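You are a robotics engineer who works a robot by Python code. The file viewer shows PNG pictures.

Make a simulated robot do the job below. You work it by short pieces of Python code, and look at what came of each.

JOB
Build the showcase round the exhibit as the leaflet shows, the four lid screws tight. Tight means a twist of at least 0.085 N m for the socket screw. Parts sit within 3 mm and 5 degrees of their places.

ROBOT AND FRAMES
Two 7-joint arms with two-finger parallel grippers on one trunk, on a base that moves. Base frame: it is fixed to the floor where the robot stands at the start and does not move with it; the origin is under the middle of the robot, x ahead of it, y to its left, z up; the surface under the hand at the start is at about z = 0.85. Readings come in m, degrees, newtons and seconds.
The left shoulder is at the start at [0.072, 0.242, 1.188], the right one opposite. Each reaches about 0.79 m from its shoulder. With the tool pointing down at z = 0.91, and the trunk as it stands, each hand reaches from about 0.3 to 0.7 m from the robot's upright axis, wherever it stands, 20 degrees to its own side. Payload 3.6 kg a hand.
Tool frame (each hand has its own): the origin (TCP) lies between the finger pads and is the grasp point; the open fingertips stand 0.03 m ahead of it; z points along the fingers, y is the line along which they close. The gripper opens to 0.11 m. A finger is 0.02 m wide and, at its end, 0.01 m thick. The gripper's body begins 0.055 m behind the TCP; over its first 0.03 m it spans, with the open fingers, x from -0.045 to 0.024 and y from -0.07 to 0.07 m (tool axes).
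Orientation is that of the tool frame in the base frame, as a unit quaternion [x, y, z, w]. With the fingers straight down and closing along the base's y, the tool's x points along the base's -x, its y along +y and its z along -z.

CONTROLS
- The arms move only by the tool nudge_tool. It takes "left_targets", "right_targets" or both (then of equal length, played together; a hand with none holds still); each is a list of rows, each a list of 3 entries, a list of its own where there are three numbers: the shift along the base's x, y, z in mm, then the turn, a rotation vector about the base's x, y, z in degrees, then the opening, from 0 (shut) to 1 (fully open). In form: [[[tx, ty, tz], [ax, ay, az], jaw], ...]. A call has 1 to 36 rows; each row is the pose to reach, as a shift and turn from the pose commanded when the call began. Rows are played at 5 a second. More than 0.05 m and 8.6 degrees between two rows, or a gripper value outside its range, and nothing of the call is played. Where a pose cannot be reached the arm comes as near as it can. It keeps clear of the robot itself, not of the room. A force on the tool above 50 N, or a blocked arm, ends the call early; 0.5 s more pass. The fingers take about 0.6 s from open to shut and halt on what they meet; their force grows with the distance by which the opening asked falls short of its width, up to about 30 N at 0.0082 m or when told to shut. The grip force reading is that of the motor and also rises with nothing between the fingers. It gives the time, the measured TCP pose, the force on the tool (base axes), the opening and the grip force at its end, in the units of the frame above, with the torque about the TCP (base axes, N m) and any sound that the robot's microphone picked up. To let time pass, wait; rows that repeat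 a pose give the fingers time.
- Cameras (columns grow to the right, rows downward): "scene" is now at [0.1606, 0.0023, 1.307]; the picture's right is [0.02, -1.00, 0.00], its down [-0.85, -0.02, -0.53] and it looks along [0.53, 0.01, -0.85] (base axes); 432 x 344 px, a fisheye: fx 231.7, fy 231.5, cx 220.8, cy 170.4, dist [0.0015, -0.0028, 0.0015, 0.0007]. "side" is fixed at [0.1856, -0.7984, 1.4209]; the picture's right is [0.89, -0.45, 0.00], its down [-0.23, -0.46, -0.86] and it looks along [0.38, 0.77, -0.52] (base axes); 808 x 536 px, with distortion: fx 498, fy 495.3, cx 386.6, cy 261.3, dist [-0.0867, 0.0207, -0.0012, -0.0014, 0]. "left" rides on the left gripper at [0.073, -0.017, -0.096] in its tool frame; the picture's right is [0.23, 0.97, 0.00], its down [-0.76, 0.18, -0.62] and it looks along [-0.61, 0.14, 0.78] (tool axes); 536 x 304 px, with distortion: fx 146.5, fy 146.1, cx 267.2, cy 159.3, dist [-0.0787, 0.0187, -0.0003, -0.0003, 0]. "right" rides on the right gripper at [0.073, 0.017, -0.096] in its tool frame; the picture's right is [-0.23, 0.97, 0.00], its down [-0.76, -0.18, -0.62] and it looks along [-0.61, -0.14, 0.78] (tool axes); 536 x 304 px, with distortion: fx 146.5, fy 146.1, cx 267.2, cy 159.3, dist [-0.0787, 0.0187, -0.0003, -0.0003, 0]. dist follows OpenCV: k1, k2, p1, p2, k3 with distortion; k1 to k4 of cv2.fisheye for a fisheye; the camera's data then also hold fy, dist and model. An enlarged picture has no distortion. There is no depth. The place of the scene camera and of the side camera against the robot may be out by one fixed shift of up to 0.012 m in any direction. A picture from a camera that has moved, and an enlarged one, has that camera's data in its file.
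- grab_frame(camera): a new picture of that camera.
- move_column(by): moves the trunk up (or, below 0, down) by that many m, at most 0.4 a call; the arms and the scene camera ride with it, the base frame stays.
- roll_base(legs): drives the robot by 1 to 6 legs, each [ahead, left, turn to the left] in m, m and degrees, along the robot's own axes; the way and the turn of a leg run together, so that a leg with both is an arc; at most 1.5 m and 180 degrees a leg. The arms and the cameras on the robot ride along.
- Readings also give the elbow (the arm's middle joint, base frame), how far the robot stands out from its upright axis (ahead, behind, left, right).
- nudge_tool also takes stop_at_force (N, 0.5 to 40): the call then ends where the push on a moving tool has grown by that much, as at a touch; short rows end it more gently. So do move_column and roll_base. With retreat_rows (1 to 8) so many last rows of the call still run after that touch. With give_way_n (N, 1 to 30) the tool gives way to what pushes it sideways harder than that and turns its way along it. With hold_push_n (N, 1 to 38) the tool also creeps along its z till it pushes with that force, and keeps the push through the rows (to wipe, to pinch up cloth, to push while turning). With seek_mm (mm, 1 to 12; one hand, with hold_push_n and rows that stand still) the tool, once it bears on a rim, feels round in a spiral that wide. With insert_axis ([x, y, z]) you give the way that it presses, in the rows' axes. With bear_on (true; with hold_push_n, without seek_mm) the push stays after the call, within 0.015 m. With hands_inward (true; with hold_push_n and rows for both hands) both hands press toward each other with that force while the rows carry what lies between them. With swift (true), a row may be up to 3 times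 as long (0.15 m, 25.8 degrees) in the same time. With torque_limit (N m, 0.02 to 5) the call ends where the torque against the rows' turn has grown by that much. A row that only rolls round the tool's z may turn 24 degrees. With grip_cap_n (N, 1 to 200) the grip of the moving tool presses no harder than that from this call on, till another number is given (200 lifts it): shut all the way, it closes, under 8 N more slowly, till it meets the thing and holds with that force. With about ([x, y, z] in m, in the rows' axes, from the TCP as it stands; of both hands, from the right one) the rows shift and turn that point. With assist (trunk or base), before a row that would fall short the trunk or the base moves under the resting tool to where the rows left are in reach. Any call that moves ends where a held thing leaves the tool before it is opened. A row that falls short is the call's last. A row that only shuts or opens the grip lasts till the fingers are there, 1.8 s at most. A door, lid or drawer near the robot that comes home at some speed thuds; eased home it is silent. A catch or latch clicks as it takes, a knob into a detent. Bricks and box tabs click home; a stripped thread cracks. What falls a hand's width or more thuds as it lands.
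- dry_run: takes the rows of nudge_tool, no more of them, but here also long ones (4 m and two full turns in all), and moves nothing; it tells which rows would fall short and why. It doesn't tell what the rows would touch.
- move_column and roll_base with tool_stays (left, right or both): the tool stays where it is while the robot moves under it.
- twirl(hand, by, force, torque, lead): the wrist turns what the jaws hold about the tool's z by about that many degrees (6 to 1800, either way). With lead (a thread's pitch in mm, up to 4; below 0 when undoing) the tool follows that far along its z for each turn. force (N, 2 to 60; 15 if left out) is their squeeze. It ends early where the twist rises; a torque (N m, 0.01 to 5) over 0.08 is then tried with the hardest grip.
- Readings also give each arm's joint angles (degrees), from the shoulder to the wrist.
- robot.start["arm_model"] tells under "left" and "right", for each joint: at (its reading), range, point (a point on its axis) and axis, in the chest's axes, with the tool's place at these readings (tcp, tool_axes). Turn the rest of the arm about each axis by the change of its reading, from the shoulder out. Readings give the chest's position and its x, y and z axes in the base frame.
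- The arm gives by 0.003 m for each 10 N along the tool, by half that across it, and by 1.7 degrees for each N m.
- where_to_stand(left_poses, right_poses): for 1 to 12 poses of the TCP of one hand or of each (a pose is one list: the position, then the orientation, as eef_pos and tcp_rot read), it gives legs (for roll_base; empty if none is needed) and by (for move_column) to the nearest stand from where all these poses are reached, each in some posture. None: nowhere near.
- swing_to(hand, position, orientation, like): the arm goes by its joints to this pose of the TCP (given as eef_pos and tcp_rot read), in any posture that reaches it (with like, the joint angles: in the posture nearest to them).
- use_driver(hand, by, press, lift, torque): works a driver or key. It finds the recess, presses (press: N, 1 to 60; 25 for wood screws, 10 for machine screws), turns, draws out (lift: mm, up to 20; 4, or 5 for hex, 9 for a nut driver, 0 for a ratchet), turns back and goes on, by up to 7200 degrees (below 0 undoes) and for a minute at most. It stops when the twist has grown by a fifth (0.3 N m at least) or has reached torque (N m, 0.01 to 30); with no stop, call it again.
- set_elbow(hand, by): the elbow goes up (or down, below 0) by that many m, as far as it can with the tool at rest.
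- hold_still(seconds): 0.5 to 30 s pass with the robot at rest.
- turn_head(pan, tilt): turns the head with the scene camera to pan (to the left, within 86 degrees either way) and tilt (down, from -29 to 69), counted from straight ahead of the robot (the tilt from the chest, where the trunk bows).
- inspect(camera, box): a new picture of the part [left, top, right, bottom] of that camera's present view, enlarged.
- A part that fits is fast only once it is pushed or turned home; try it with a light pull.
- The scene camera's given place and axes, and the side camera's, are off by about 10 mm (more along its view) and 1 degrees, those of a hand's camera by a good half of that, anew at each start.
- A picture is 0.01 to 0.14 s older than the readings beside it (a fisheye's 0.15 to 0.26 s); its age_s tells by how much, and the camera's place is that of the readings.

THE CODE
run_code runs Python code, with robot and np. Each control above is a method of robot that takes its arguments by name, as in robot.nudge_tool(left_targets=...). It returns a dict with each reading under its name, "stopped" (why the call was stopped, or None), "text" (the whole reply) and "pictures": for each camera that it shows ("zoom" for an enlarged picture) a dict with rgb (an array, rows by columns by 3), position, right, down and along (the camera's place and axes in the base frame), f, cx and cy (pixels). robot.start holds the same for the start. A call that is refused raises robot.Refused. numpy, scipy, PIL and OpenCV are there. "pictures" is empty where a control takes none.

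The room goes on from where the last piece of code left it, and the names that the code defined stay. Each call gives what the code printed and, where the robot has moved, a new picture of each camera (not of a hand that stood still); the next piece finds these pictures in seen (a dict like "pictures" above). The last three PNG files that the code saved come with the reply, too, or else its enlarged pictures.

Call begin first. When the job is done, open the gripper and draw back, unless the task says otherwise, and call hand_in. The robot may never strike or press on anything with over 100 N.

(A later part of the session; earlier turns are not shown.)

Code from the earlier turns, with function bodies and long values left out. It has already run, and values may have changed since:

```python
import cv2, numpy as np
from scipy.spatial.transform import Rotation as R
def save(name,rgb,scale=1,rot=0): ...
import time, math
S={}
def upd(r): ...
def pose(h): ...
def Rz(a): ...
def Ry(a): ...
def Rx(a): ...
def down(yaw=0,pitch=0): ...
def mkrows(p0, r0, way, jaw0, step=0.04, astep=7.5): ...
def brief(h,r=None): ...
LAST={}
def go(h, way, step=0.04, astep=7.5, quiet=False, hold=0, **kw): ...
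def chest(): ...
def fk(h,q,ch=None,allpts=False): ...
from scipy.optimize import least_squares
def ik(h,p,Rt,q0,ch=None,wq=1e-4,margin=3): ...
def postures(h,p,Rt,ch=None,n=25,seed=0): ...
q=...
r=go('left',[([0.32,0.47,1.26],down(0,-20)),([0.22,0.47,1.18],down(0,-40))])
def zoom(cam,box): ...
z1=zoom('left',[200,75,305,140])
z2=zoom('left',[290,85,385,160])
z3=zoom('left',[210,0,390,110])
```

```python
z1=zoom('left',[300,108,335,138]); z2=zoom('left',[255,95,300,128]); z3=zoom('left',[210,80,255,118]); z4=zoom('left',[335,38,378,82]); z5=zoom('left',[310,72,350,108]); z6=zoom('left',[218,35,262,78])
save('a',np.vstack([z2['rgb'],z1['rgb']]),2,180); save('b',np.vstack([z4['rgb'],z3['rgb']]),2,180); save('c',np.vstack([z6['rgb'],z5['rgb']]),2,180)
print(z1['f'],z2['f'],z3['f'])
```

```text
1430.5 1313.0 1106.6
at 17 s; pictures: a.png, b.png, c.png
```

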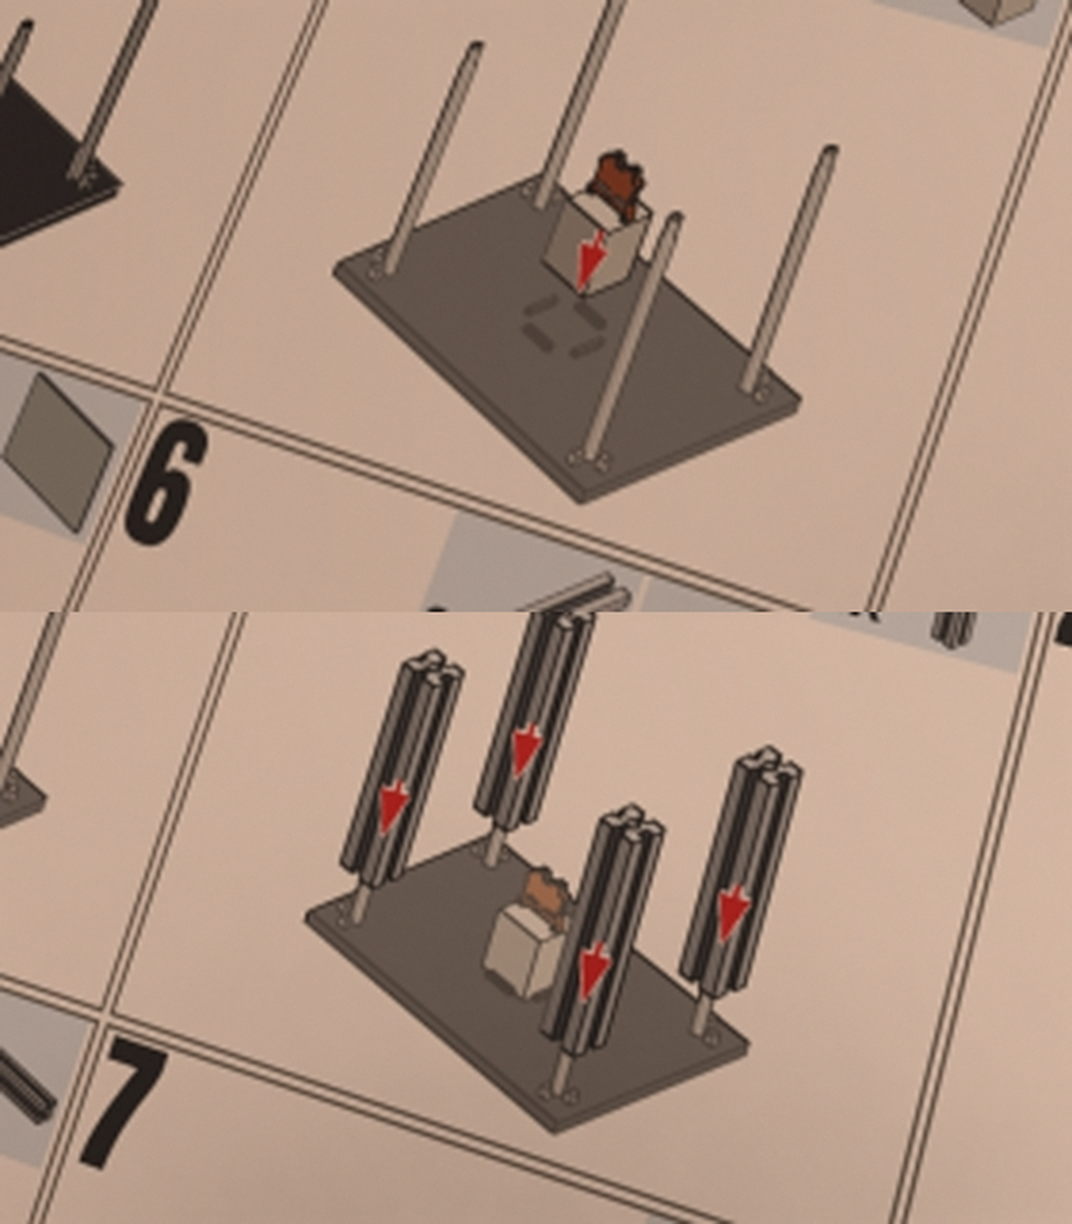

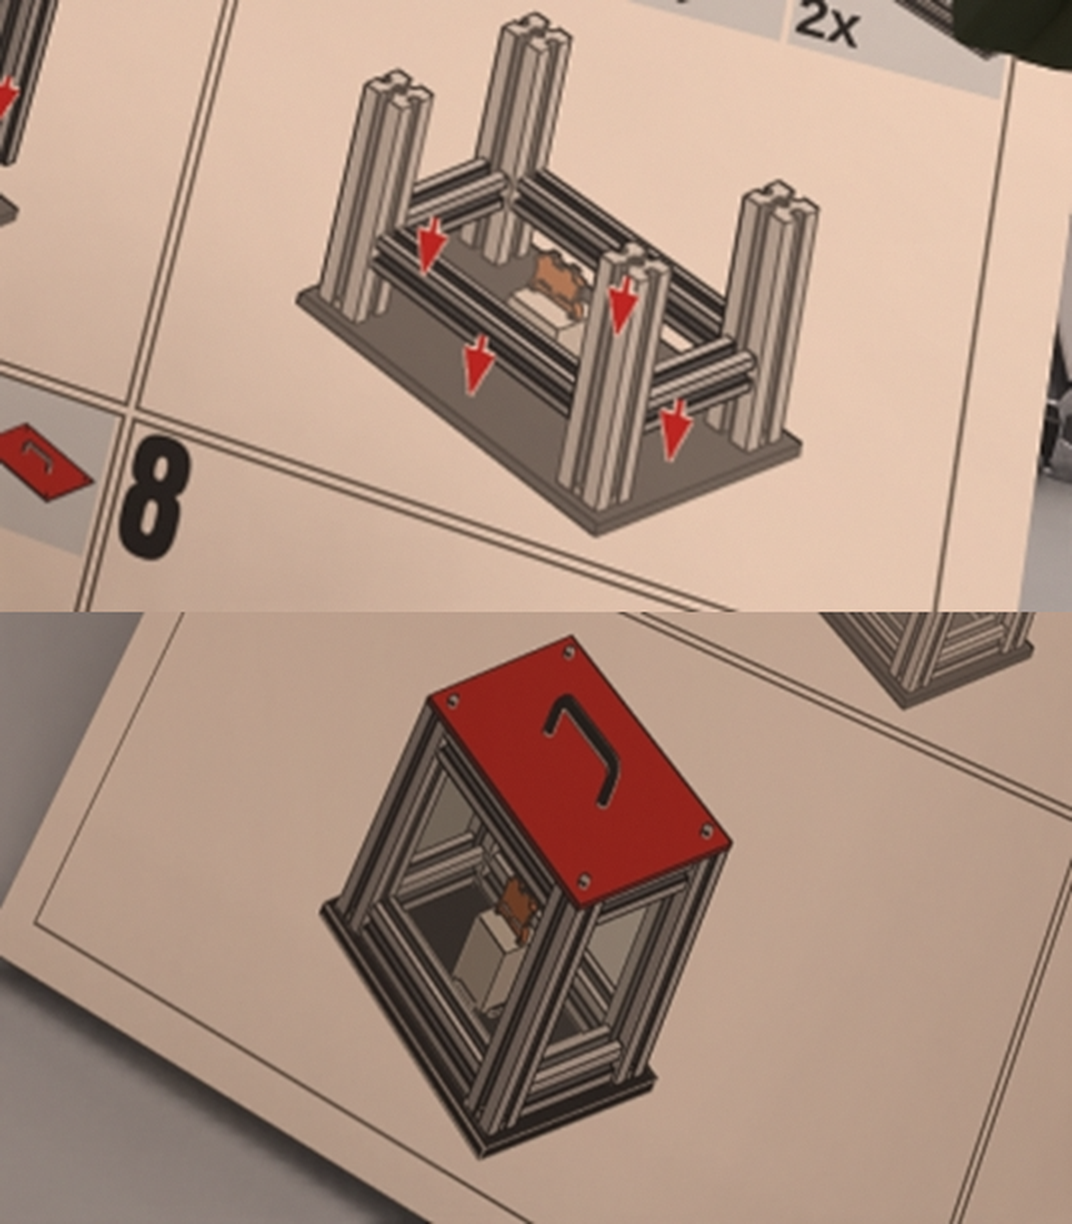

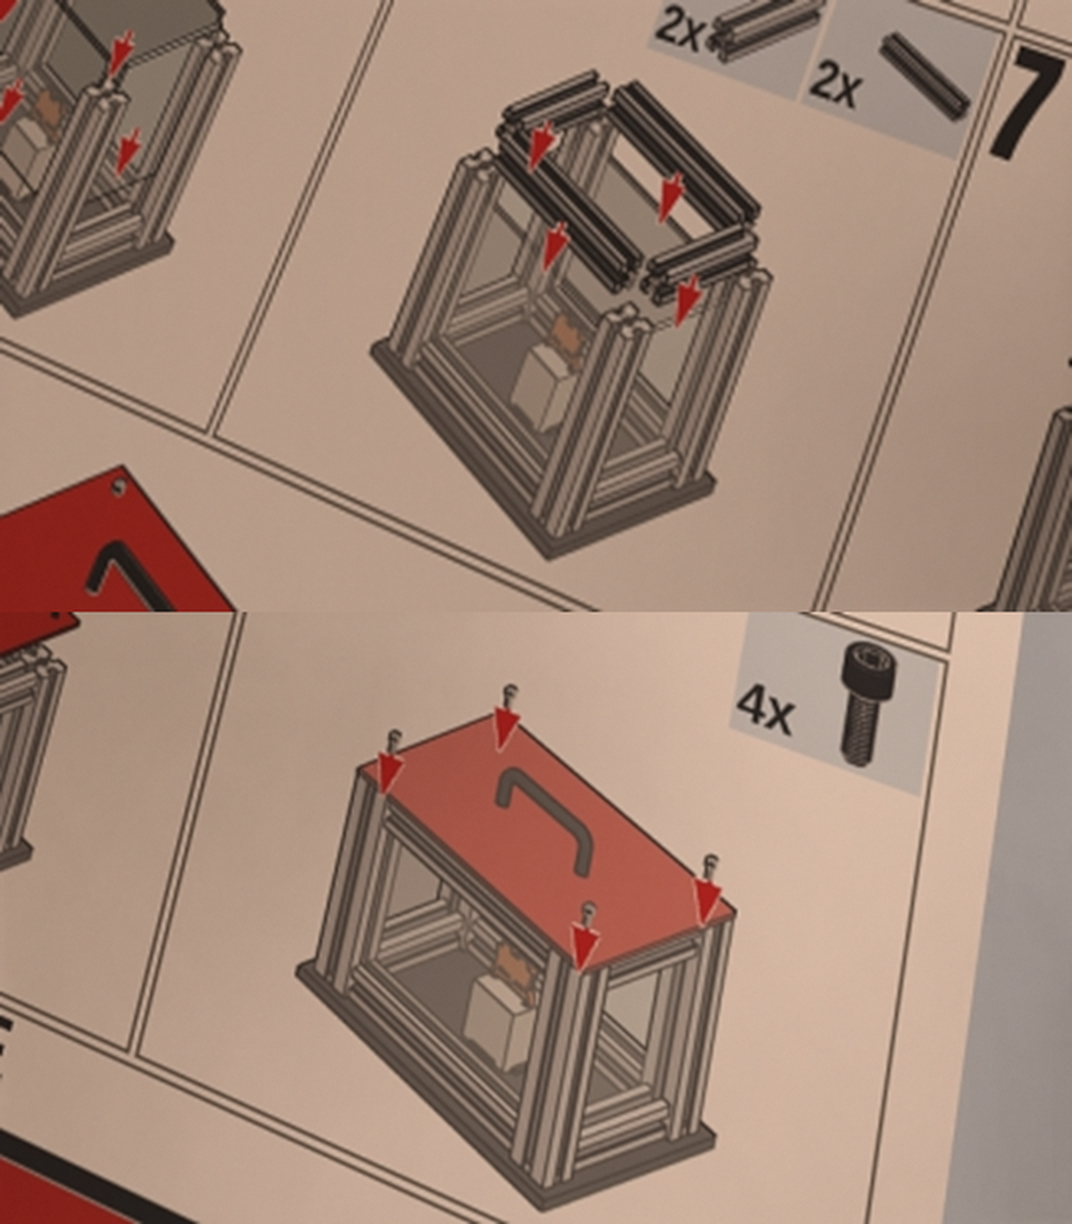

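```python
r=go('left',[([0.32,0.47,1.28],down(0,-20)),([0.42,0.36,1.28],down(0,0))])
print(S['left_joint angles'])
z1=zoom('side',[340,140,560,380]); z2=zoom('side',[190,300,450,500]); z3=zoom('side',[270,100,460,250])
save('a',z1['rgb'],1.5); save('b',z2['rgb'],1.5); save('c',z3['rgb'],1.5)
```

```text
left p [0.4189 0.3621 1.28  ] z [ 0.    -0.004 -1.   ] yaw 0.2 F [0.0, 0.5, 0.2] T [-0.01, 0.02, 0.01] op 0.1101 gf 0.1 stop None
[88.8, 65.6, -74.0, 104.1, 139.4, -129.8, 85.8]
at 19 s; pictures: scene, left, side, a.png, b.png, c.png
```

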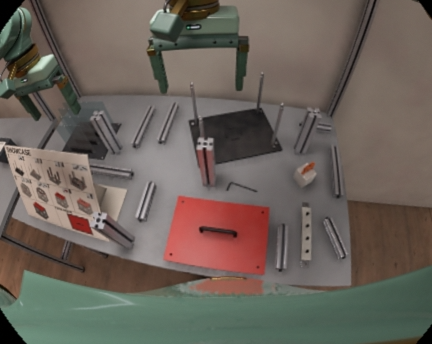

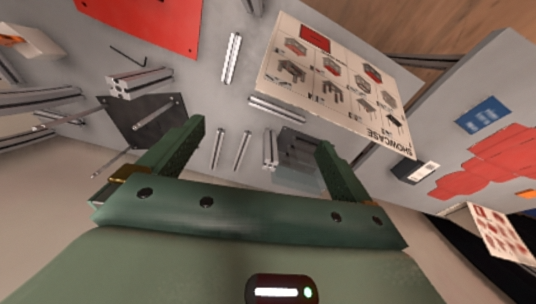

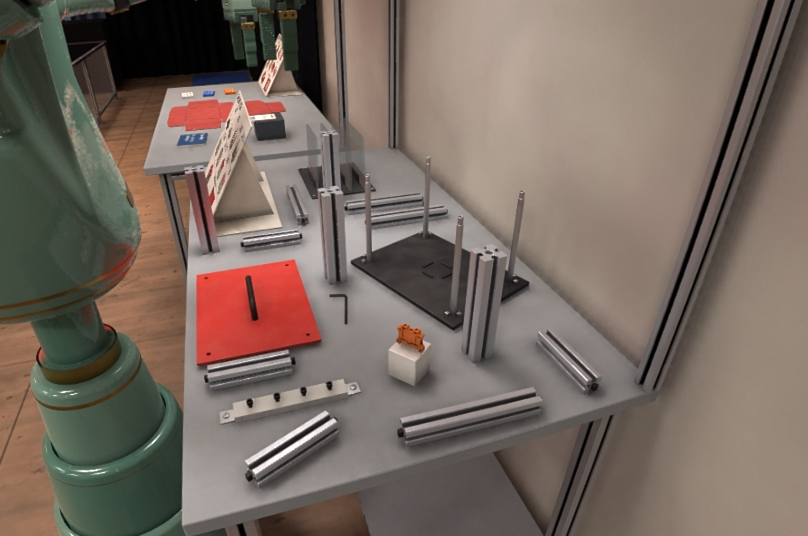

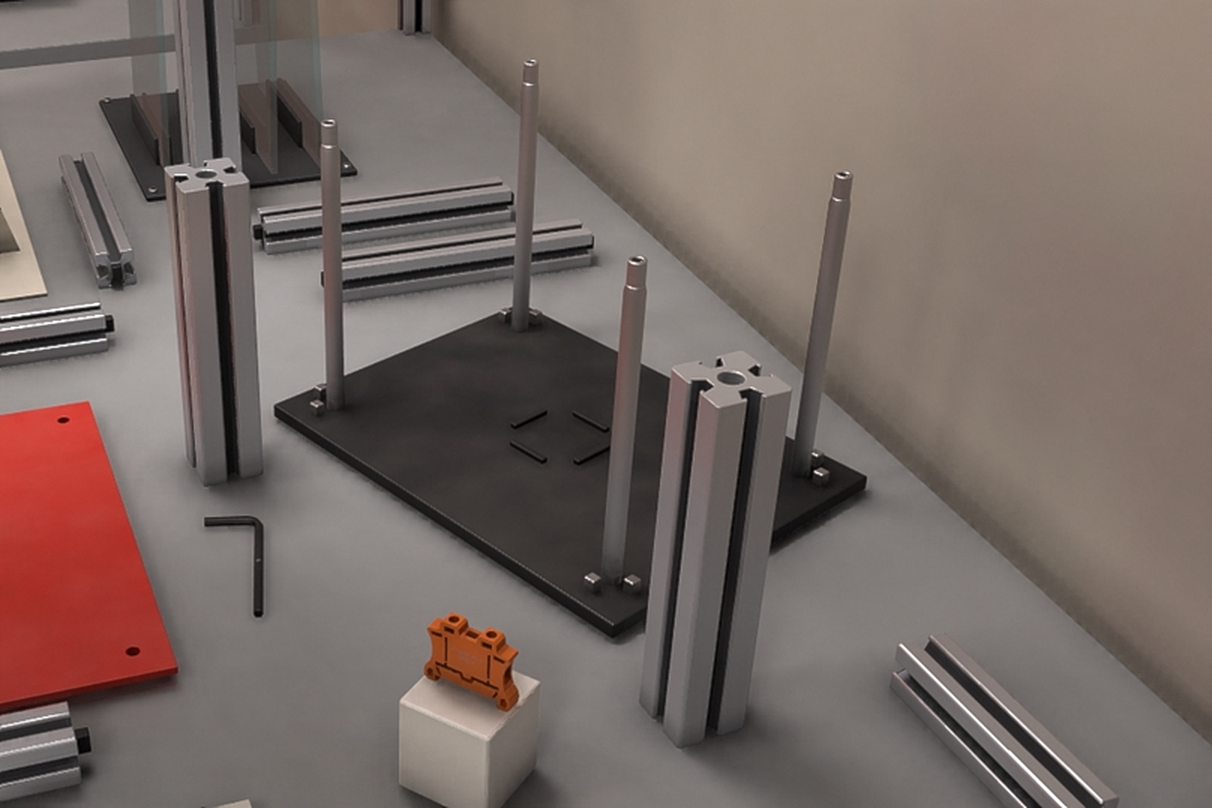

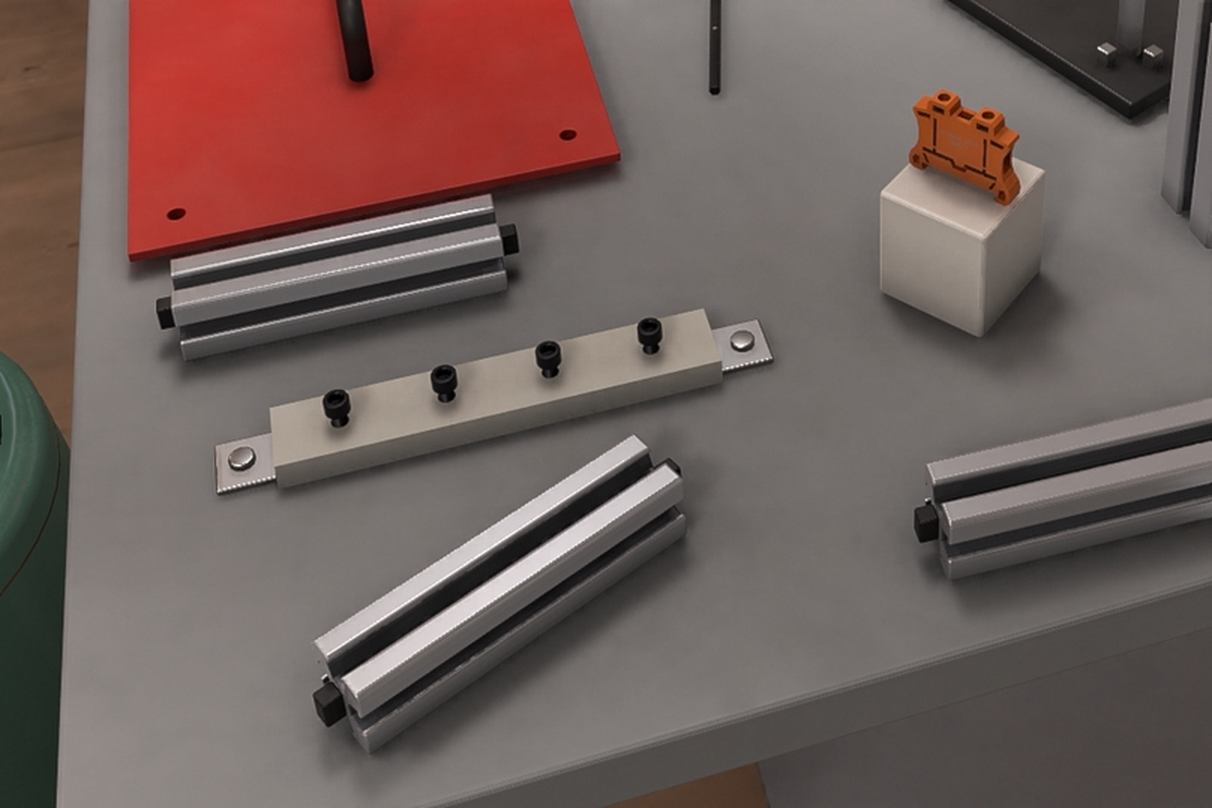

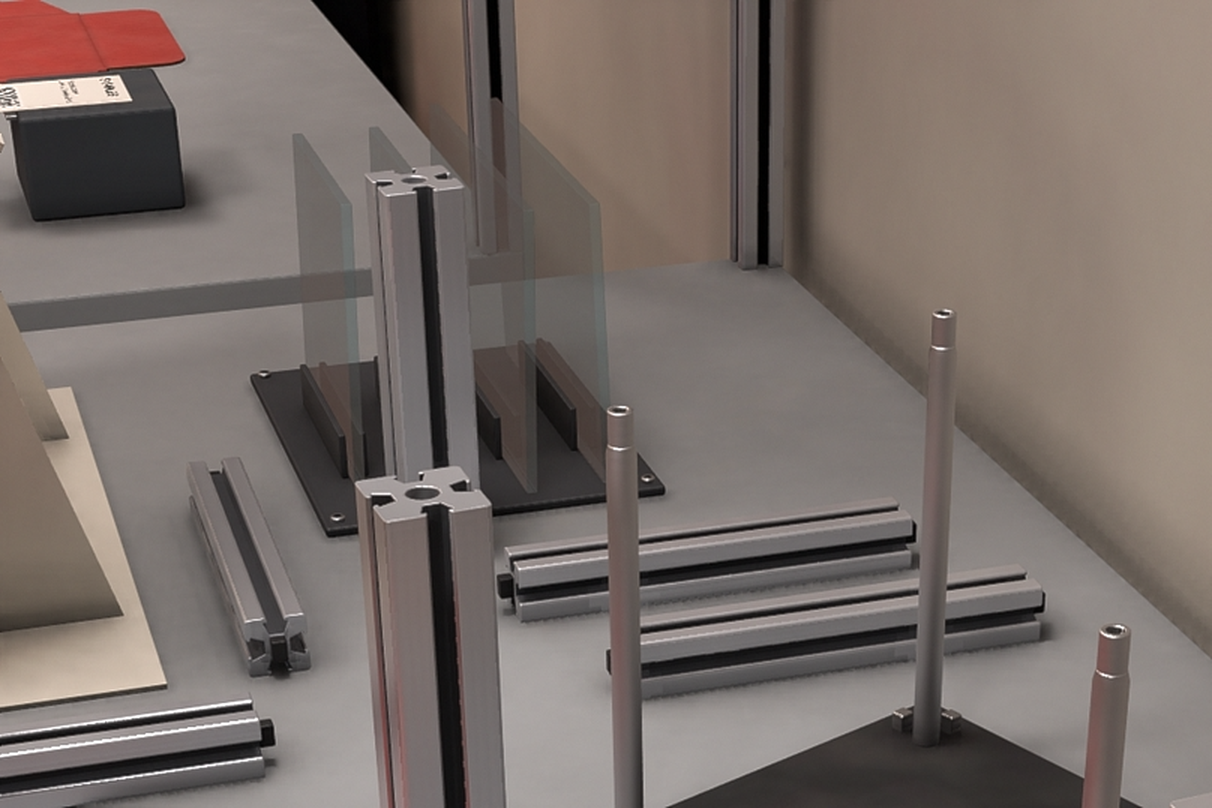

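```python
CAL={c:np.zeros(6) for c in('left','right','side','scene')}
def campose(pic,cam=None,cal=None):
    cam=cam or pic.get('cam')
    Rc=np.array([pic['right'],pic['down'],pic['along']],float).T
    U,_,Vt=np.linalg.svd(Rc); Rc=U@Vt
    p=np.array(pic['position'],float)
    d=cal if cal is not None else CAL[cam]
    return p+Rc@d[:3], Rc@R.from_rotvec(d[3:6]).as_matrix()
def proj(pic,P,cal=None):
    p,Rc=campose(pic,cal=cal); P=np.asarray(P,float)
    X=(P-p)@Rc
    x=X[...,0]/X[...,2]; y=X[...,1]/X[...,2]
    m=pic.get('model')
    if m=='fisheye':
        rr=np.hypot(X[...,0],X[...,1])+1e-12; th=np.arctan2(rr,X[...,2]); k=pic['dist']
        td=th*(1+k[0]*th**2+k[1]*th**4+k[2]*th**6+k[3]*th**8); x=X[...,0]/rr*td; y=X[...,1]/rr*td
    elif m=='radial':
        k1,k2,p1,p2,k3=pic['dist']; r2=x*x+y*y; g=1+k1*r2+k2*r2**2+k3*r2**3
        x,y=x*g+2*p1*x*y+p2*(r2+2*x*x), y*g+p1*(r2+2*y*y)+2*p2*x*y
    return np.stack([pic['f']*x+pic['cx'],pic.get('fy',pic['f'])*y+pic['cy']],-1)
def ray(pic,uv,cal=None):
    p,Rc=campose(pic,cal=cal)
    x=(uv[0]-pic['cx'])/pic['f']; y=(uv[1]-pic['cy'])/pic.get('fy',pic['f'])
    m=pic.get('model')
    if m=='fisheye':
        x,y=cv2.fisheye.undistortPoints(np.array([[[x,y]]],float),np.eye(3),np.array(pic['dist'],float))[0,0]
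    elif m=='radial':
        x,y=cv2.undistortPoints(np.array([[[x,y]]],float),np.eye(3),np.array(pic['dist'],float))[0,0]
    d=Rc@np.array([x,y,1.]); return p,d/np.linalg.norm(d)
def onz(pic,uv,z):
    p,d=ray(pic,uv); return p+d*(z-p[2])/d[2]
def tri(obs):
    A=np.zeros((3,3)); b=np.zeros(3); rays=[ray(*o) for o in obs]
    for p,d in rays:
        M=np.eye(3)-np.outer(d,d); A+=M; b+=M@p
    X=np.linalg.solve(A,b)
    return X,[round(float(np.linalg.norm(np.cross(X-p,d))*1000),2) for p,d in rays]
def grab(cam):
    pic=dict(robot.grab_frame(camera=cam)['pictures'][cam]); pic['cam']=cam; return pic
def zoom(cam,box):
    r=robot.inspect(camera=cam,box=[int(round(b)) for b in box]); pic=dict(r['pictures']['zoom']); pic['cam']=cam; return pic
def look(base,P,size=0.05,minpx=20):
    # enlarged picture round point P; base is a present picture of that camera
    P=np.array(P,float); p,Rc=campose(base); H,W=base['rgb'].shape[:2]
    d=(P-p)/np.linalg.norm(P-p); a=np.cross(d,Rc[:,0]); a/=np.linalg.norm(a); b=np.cross(d,a)
    uv=proj(base,np.array([P+size/2*(i*a+j*b) for i,j in((1,0),(-1,0),(0,1),(0,-1))]))
    c=proj(base,P); hw=max(np.abs(uv[:,0]-c[0]).max(),minpx/2); hh=max(np.abs(uv[:,1]-c[1]).max(),minpx/2)
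    box=[max(0,c[0]-hw),max(0,c[1]-hh),min(W,c[0]+hw),min(H,c[1]+hh)]
    return zoom(base['cam'],box)
def ortho(pic,C,ex,ey,w,h,res):
    # picture on the plane through C; ex to the right, ey up
    nx,ny=int(round(w/res)),int(round(h/res))
    u=(np.arange(nx)-(nx-1)/2)*res; v=-(np.arange(ny)-(ny-1)/2)*res
    P=np.array(C,float)+u[None,:,None]*np.array(ex,float)+v[:,None,None]*np.array(ey,float)
    uv=proj(pic,P).astype(np.float32)
    return cv2.remap(np.ascontiguousarray(pic['rgb']).astype(np.uint8),uv[...,0],uv[...,1],cv2.INTER_CUBIC)
def topview(pic,C,w,h,res,grid=0.05,gain=1.0):
    # x up, y to the left
    im=ortho(pic,C,[0,-1,0],[1,0,0],w,h,res); im=np.clip(im*float(gain),0,255).astype(np.uint8); ny,nx=im.shape[:2]
    if grid:
        ov=im.copy()
        for x in np.arange(np.ceil((C[0]-h/2)/grid),np.floor((C[0]+h/2)/grid)+1)*grid:
            v=int(round((ny-1)/2-(x-C[0])/res)); cv2.line(ov,(0,v),(nx,v),(0,255,255),1); cv2.putText(im,'%d'%round(x*1000),(2,v-2),0,0.4,(255,255,0),1);cv2.putText(ov,'%d'%round(x*1000),(2,v-2),0,0.4,(255,255,0),1)
        for y in np.arange(np.ceil((C[1]-w/2)/grid),np.floor((C[1]+w/2)/grid)+1)*grid:
            u=int(round((nx-1)/2-(y-C[1])/res)); cv2.line(ov,(u,0),(u,ny),(0,255,255),1); cv2.putText(im,'%d'%round(y*1000),(u+2,12),0,0.4,(255,255,0),1);cv2.putText(ov,'%d'%round(y*1000),(u+2,12),0,0.4,(255,255,0),1)
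        im=cv2.addWeighted(im,0.7,ov,0.3,0)
    return im
sc=grab('scene')
zs=[zoom('scene',b) for b in([40,90,210,260],[150,70,360,200],[150,170,360,300])]
C=[0.5,0.12,0.85]
ims=[topview(z,C,1.15,0.62,0.0008,grid=0) for z in zs]
im=topview(sc,C,1.15,0.62,0.0008,grid=0)
for i in ims:
    m=cv2.erode((i.sum(2)>0).astype(np.uint8),np.ones((7,7)))>0; im[m]=i[m]
g=topview({**sc,'rgb':sc['rgb']*0},C,1.15,0.62,0.0008)
save('a',np.clip(im.astype(int)+g,0,255))
```

```text
at 19 s; pictures: a.png
```

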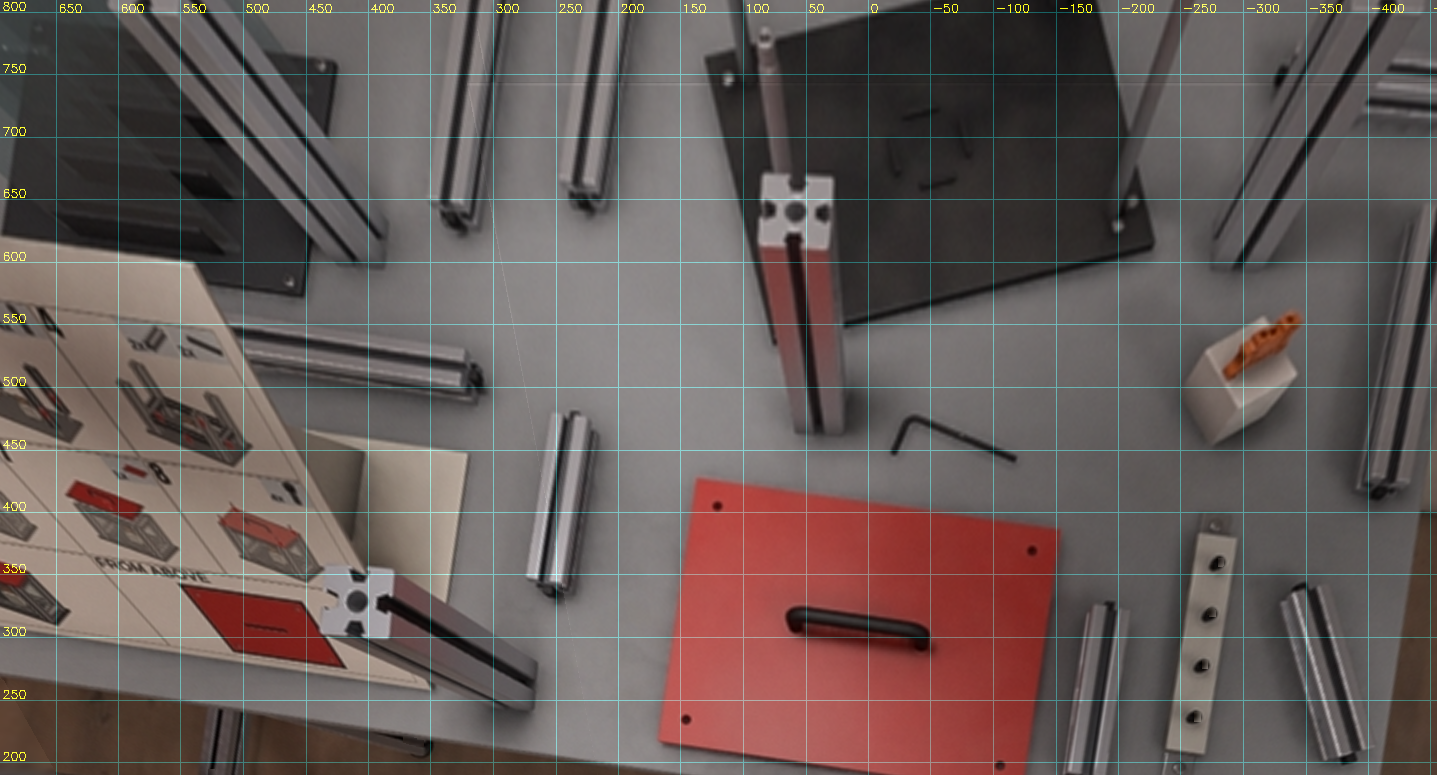

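```python
sd=grab('side'); sc=grab('scene')
rods={'NL':((367,175),(201,119)),'FL':((429,157),(193,85)),'NR':((461,216),(283,105)),'FR':((522,191),(263,73))}
for k,(a,b) in rods.items(): print(k,tri([(sd,a),(sc,b)]))
posts={'c':((331,190),(206,145)),'r':((486,252),(313,113)),'nl':((194,168),(101,220)),'fl':((330,132),(99,117))}
for k,(a,b) in posts.items(): print(k,tri([(sd,a),(sc,b)]))
print(tri([(sd,(211,354)),(sc,(260,268))]),tri([(sd,(289,265)),(sc,(183,203))]))
for h,p in(('left',[0.74,0.10,1.18]),('right',[0.79,-0.15,1.18]),('left',[0.74,0.10,1.0]),('right',[0.79,-0.15,1.0]),('right',[0.77,-0.03,0.88])):
    r=robot.where_to_stand(**{h+'_poses':[p+[0,1,0,0]]}); print(h,p,r['text'])
```

```text
NL (array([0.56641303, 0.05567137, 1.05819457]), [2.32, 2.32])
FL (array([0.73015719, 0.09154449, 1.05812271]), [3.64, 3.64])
NR (array([ 0.62678789, -0.18845341,  1.06132922]), [0.93, 0.93])
FR (array([ 0.7919505 , -0.14748798,  1.06217103]), [1.37, 1.37])
c (array([0.48218969, 0.03887495, 1.0476121 ]), [3.21, 3.21])
r (array([ 0.60875252, -0.28647786,  1.04916162]), [1.02, 1.02])
nl (array([0.26308621, 0.2780694 , 1.05263493]), [1.58, 1.58])
fl (array([0.61545524, 0.3991451 , 1.04604361]), [6.47, 6.47])
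(array([ 0.19725259, -0.1091756 ,  0.86294245]), [4.26, 4.26]) (array([0.40311368, 0.11969062, 0.85635889]), [3.92, 3.92])
left [0.74, 0.1, 1.18] legs: [[0.075, 0.0, 0.0], [0.0, 0.0, -60.0]]
by: -0.1
right [0.79, -0.15, 1.18] legs: [[0.075, 0.0, 0.0], [0.0, 0.0, 60.0]]
by: -0.1
left [0.74, 0.1, 1.0] legs: [[0.075, 0.0, 0.0], [0.0, 0.0, -30.0]]
by: -0.2
right [0.79, -0.15, 1.0] legs: [[0.075, 0.0, 0.0], [0.0, 0.0, 60.0]]
by: -0.1
right [0.77, -0.03, 0.88] legs: [[0.075, 0.075, 0.0], [0.0, 0.0, 60.0]]
by: -0.2
at 19 s; pictures: scene, side
```

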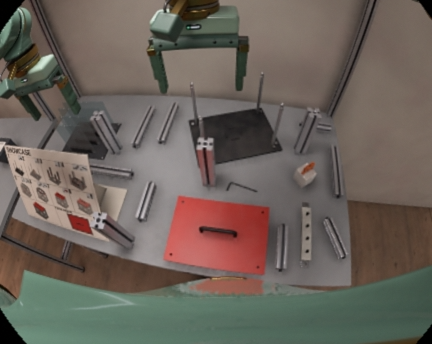

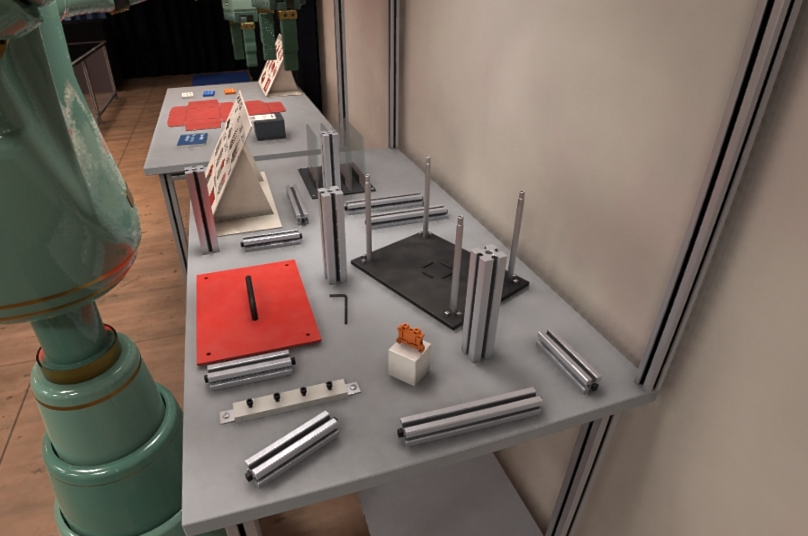

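```python
r=go('right',[([0.45,-0.03,1.16],down(0))])
print(S['right_joint angles'])
FE={'lid1':[0.403,0.120,0.854],'lid2':[0.367,-0.128,0.854],'lid3':[0.197,-0.105,0.854],'lid4':[0.233,0.144,0.854],
 'pc':[0.482,0.039,1.05],'pr':[0.609,-0.286,1.05],'pnl':[0.263,0.278,1.05],'pfl':[0.615,0.399,1.05],
 'NL':[0.566,0.056,1.06],'FL':[0.730,0.092,1.06],'NR':[0.627,-0.188,1.06],'FR':[0.792,-0.147,1.06]}
b=grab('right'); tiles=[]
for k,P in FE.items():
    uv=proj(b,np.array(P))
    if not(5<uv[0]<530 and 5<uv[1]<298): print(k,'out'); continue
    z=look(b,P,0.06); t=topview(z,P,0.06,0.06,0.0002,grid=0); cv2.putText(t,k,(3,14),0,0.5,(255,255,0),1); tiles.append(t)
def mosaic(tiles,n=4):
    h=max(t.shape[0] for t in tiles); w=max(t.shape[1] for t in tiles)
    M=np.zeros((h*((len(tiles)+n-1)//n),w*min(n,len(tiles)),3),np.uint8)
    for i,t in enumerate(tiles): M[(i//n)*h:(i//n)*h+t.shape[0],(i%n)*w:(i%n)*w+t.shape[1]]=t
    return M
save('a',mosaic(tiles))
```

```text
right p [ 0.4509 -0.0308  1.1594] z [ 0.  0. -1.] yaw -0.0 F [-0.6, -0.5, -0.1] T [-0.02, 0.03, 0.0] op 0.1104 gf 0.1 stop None
[101.9, 11.9, -113.6, 87.6, -101.6, 82.2, -132.3]
lid3 out
lid4 out
pnl out
at 21 s; pictures: scene, right, side, a.png
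```

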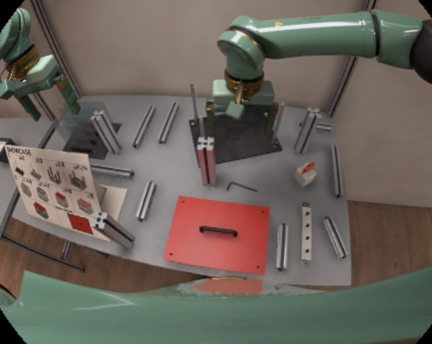

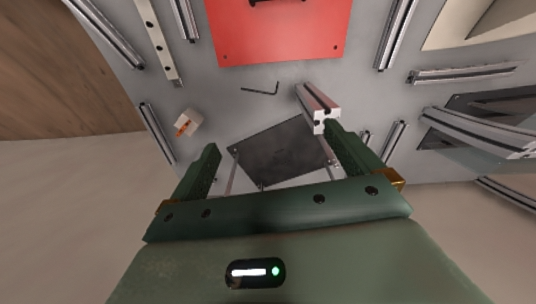

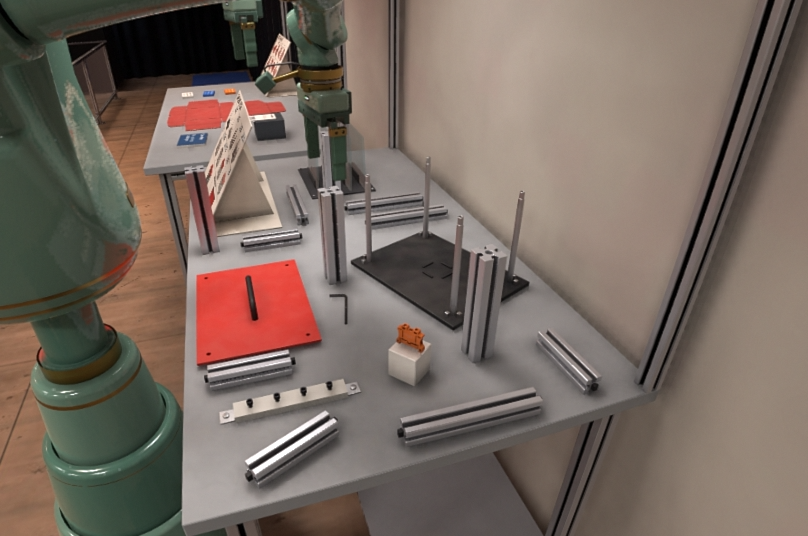

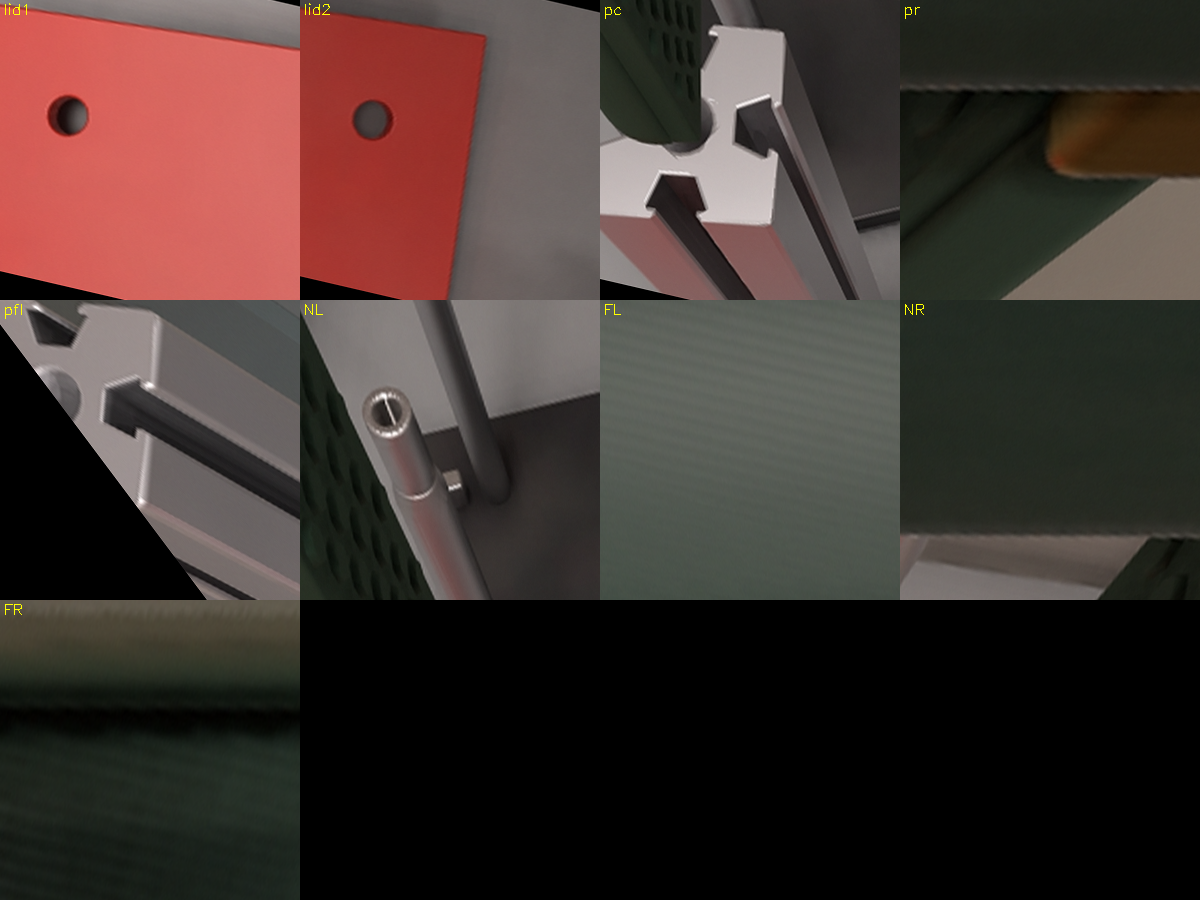

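```python
from scipy import ndimage as ndi
def circfit(pic,P,r,search=0.012,res=0.0001,rtol=0.15):
    # circle of radius r in the level plane through P
    w=2*(search+r*1.5); im=ortho(pic,P,[0,-1,0],[1,0,0],w,w,res); n=im.shape[0]
    valid=cv2.erode((im.sum(2)>0).astype(np.uint8),np.ones((9,9)))>0
    L=np.log(im.astype(np.float32)+12); L=cv2.GaussianBlur(L,(0,0),1.5)
    gx=cv2.Sobel(L,cv2.CV_32F,1,0,ksize=3)/8; gy=cv2.Sobel(L,cv2.CV_32F,0,1,ksize=3)/8
    gx[~valid]=0; gy[~valid]=0
    rp=r/res; th=np.linspace(0,2*np.pi,48,endpoint=False); acc=np.zeros((n,n),np.float32)
    for t in th:
        c,s=np.cos(t),np.sin(t); g=np.sqrt(((gx*c+gy*s)**2).sum(2))-0.7*np.sqrt(((-gx*s+gy*c)**2).sum(2))
        g=np.sqrt(np.clip(g,0,0.08)); acc+=cv2.warpAffine(g,np.float32([[1,0,-rp*c],[0,1,-rp*s]]),(n,n))
    acc=cv2.GaussianBlur(acc,(0,0),1.0)
    yy,xx=np.mgrid[:n,:n]; acc[np.hypot(xx-(n-1)/2,yy-(n-1)/2)>search/res]=0
    v,u=np.unravel_index(acc.argmax(),acc.shape); c0=np.array([u,v],float); rr=rp
    th=np.linspace(0,2*np.pi,90,endpoint=False); D=np.stack([np.cos(th),np.sin(th)],1)
    for it in range(2):
        ds=np.arange(-rp*rtol-1,rp*rtol+1.01,0.25); pts=c0+D[:,None,:]*(rr+ds)[None,:,None]
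        mx,my=pts[...,0].astype(np.float32),pts[...,1].astype(np.float32)
        G=np.linalg.norm(cv2.remap(gx,mx,my,cv2.INTER_CUBIC)*D[:,0,None,None]+cv2.remap(gy,mx,my,cv2.INTER_CUBIC)*D[:,1,None,None],axis=2)
        i=G.argmax(1); E=pts[np.arange(len(th)),i]; ok=(G.max(1)>0.012)&(i>0)&(i<len(ds)-1)
        if ok.sum()<20: return None,0,0,im
        s=least_squares(lambda x:np.hypot(*(E[ok]-x[:2]).T)-x[2],[*c0,rr],loss='cauchy',f_scale=0.7); c0=s.x[:2]; rr=s.x[2]
    q=(np.abs(s.fun)<1.6).sum()/len(th)
    X=np.array(P,float)+np.array([-(c0[1]-(n-1)/2)*res,-(c0[0]-(n-1)/2)*res,0])
    im=im.copy(); cv2.circle(im,(int(c0[0]*16),int(c0[1]*16)),int(rr*16),(0,255,0),1,cv2.LINE_AA,4)
    return X,rr*res,q,im
FE={'lid1':[0.410,0.136,0.854],'lid2':[0.373,-0.112,0.854],'lid3':[0.204,-0.089,0.854],'lid4':[0.240,0.160,0.854],
 'pc':[0.487,0.054,1.05],'pr':[0.614,-0.271,1.05],'pnl':[0.268,0.293,1.05],'pfl':[0.623,0.418,1.05],
 'NL':[0.574,0.069,1.06],'FL':[0.738,0.105,1.06],'NR':[0.634,-0.175,1.06],'FR':[0.799,-0.134,1.06]}
FE={k:np.array(v) for k,v in FE.items()}
RAD={k:0.004 if k[:3]=='lid' else 0.006 if k[0]=='p' else 0.005 for k in FE}
def occluded(cam,uv):
    if cam not in('left','right'): return False
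    u,v=uv
    if cam=='left': u=536-u
    poly=np.array([[110,304],[140,235],[160,198],[205,140],[222,140],[226,196],[335,178],[322,116],[335,116],[410,172],[418,215],[500,304]],np.float32)
    return cv2.pointPolygonTest(poly,(float(u),float(v)),True)>-4
OBS=[]; VID=[0]
def meta(p): return {k:v for k,v in p.items() if k!='rgb'}
def observe(cam,names=None,search=0.012,maxd=0.5,qmin=0.6,mincos=0.5,store=True):
    b=grab(cam); H,W=b['rgb'].shape[:2]; tiles=[]; VID[0]+=1; pc,Rc=campose(b); out={}
    for k in (names or FE):
        P=FE[k]; d=np.linalg.norm(P-pc)
        if (P-pc)@Rc[:,2]<0.3*d or d>maxd or (pc[2]-P[2])/d<mincos: continue
        uv=proj(b,P)
        if not(8<uv[0]<W-8 and 8<uv[1]<H-8) or occluded(cam,uv): continue
        z=look(b,P,2*(search+RAD[k]*1.6)); X,rr,q,im=circfit(z,P,RAD[k],search)
        good=X is not None and q>qmin and abs(rr/RAD[k]-1)<0.15
        if good:
            o=dict(k=k,cam=cam,pic=meta(z),uv=proj(z,X),view=VID[0],q=q,r=rr); out[k]=o
            if store: OBS.append(o)
        t=cv2.resize(im,(150,150),interpolation=cv2.INTER_AREA); cv2.putText(t,'%d %s %.2f'%(VID[0],k,q),(2,12),0,0.4,(255,255,0) if good else (255,0,0),1); tiles.append(t)
    LAST['obs']=out
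    return tiles
t0=time.time(); tiles=observe('right'); print(time.time()-t0)
for p,rr in [([0.52,0.0,1.17],down(0)),([0.40,0.0,1.15],down(-45)),([0.36,-0.03,1.15],down(-90)),([0.36,0.0,1.15],down(-135)),([0.36,0.0,1.15],down(-180))]:
    go('right',[(p,rr)]); print(S['right_joint angles']); tiles+=observe('right')
save('a',mosaic(tiles,9))
```

```text
3.874107837677002
right p [0.5195 0.0016 1.1709] z [ 0.  0. -1.] yaw -0.0 F [0.2, 0.2, 0.0] T [0.03, 0.01, 0.0] op 0.1104 gf 0.1 stop None
[99.2, 0.0, -113.6, 60.4, -96.6, 88.0, -149.8]
right p [ 0.4001 -0.0018  1.1499] z [-0.004 -0.    -1.   ] yaw -44.9 F [-0.2, -0.5, 0.4] T [0.02, -0.02, 0.0] op 0.1104 gf 0.1 stop None
[100.2, 9.6, -111.5, 95.5, -106.2, 82.4, -75.8]
right p [ 0.3605 -0.0312  1.1506] z [ 0.007 -0.001 -1.   ] yaw -90.2 F [-0.5, 0.2, -0.7] T [0.01, -0.02, 0.03] op 0.1104 gf 0.0 stop None
[98.6, 16.7, -108.9, 109.1, -114.0, 85.4, -23.4]
right p [0.3583 0.0013 1.1498] z [-0.003  0.001 -1.   ] yaw -134.9 F [0.8, 0.6, -1.0] T [-0.02, 0.0, 0.01] op 0.1104 gf 0.0 stop None
[92.2, 12.5, -102.7, 104.2, -119.9, 92.8, 19.1]
right p [ 3.6050e-01 -3.0000e-04  1.1489e+00] z [ 0.004  0.002 -1.   ] yaw -180.0 F [-0.8, 0.1, -0.2] T [0.04, -0.01, 0.02] op 0.1104 gf 0.1 stop None
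[87.8, 13.5, -97.9, 104.3, -126.1, 99.0, 61.0]
at 30 s; pictures: scene, right, side, a.png
```

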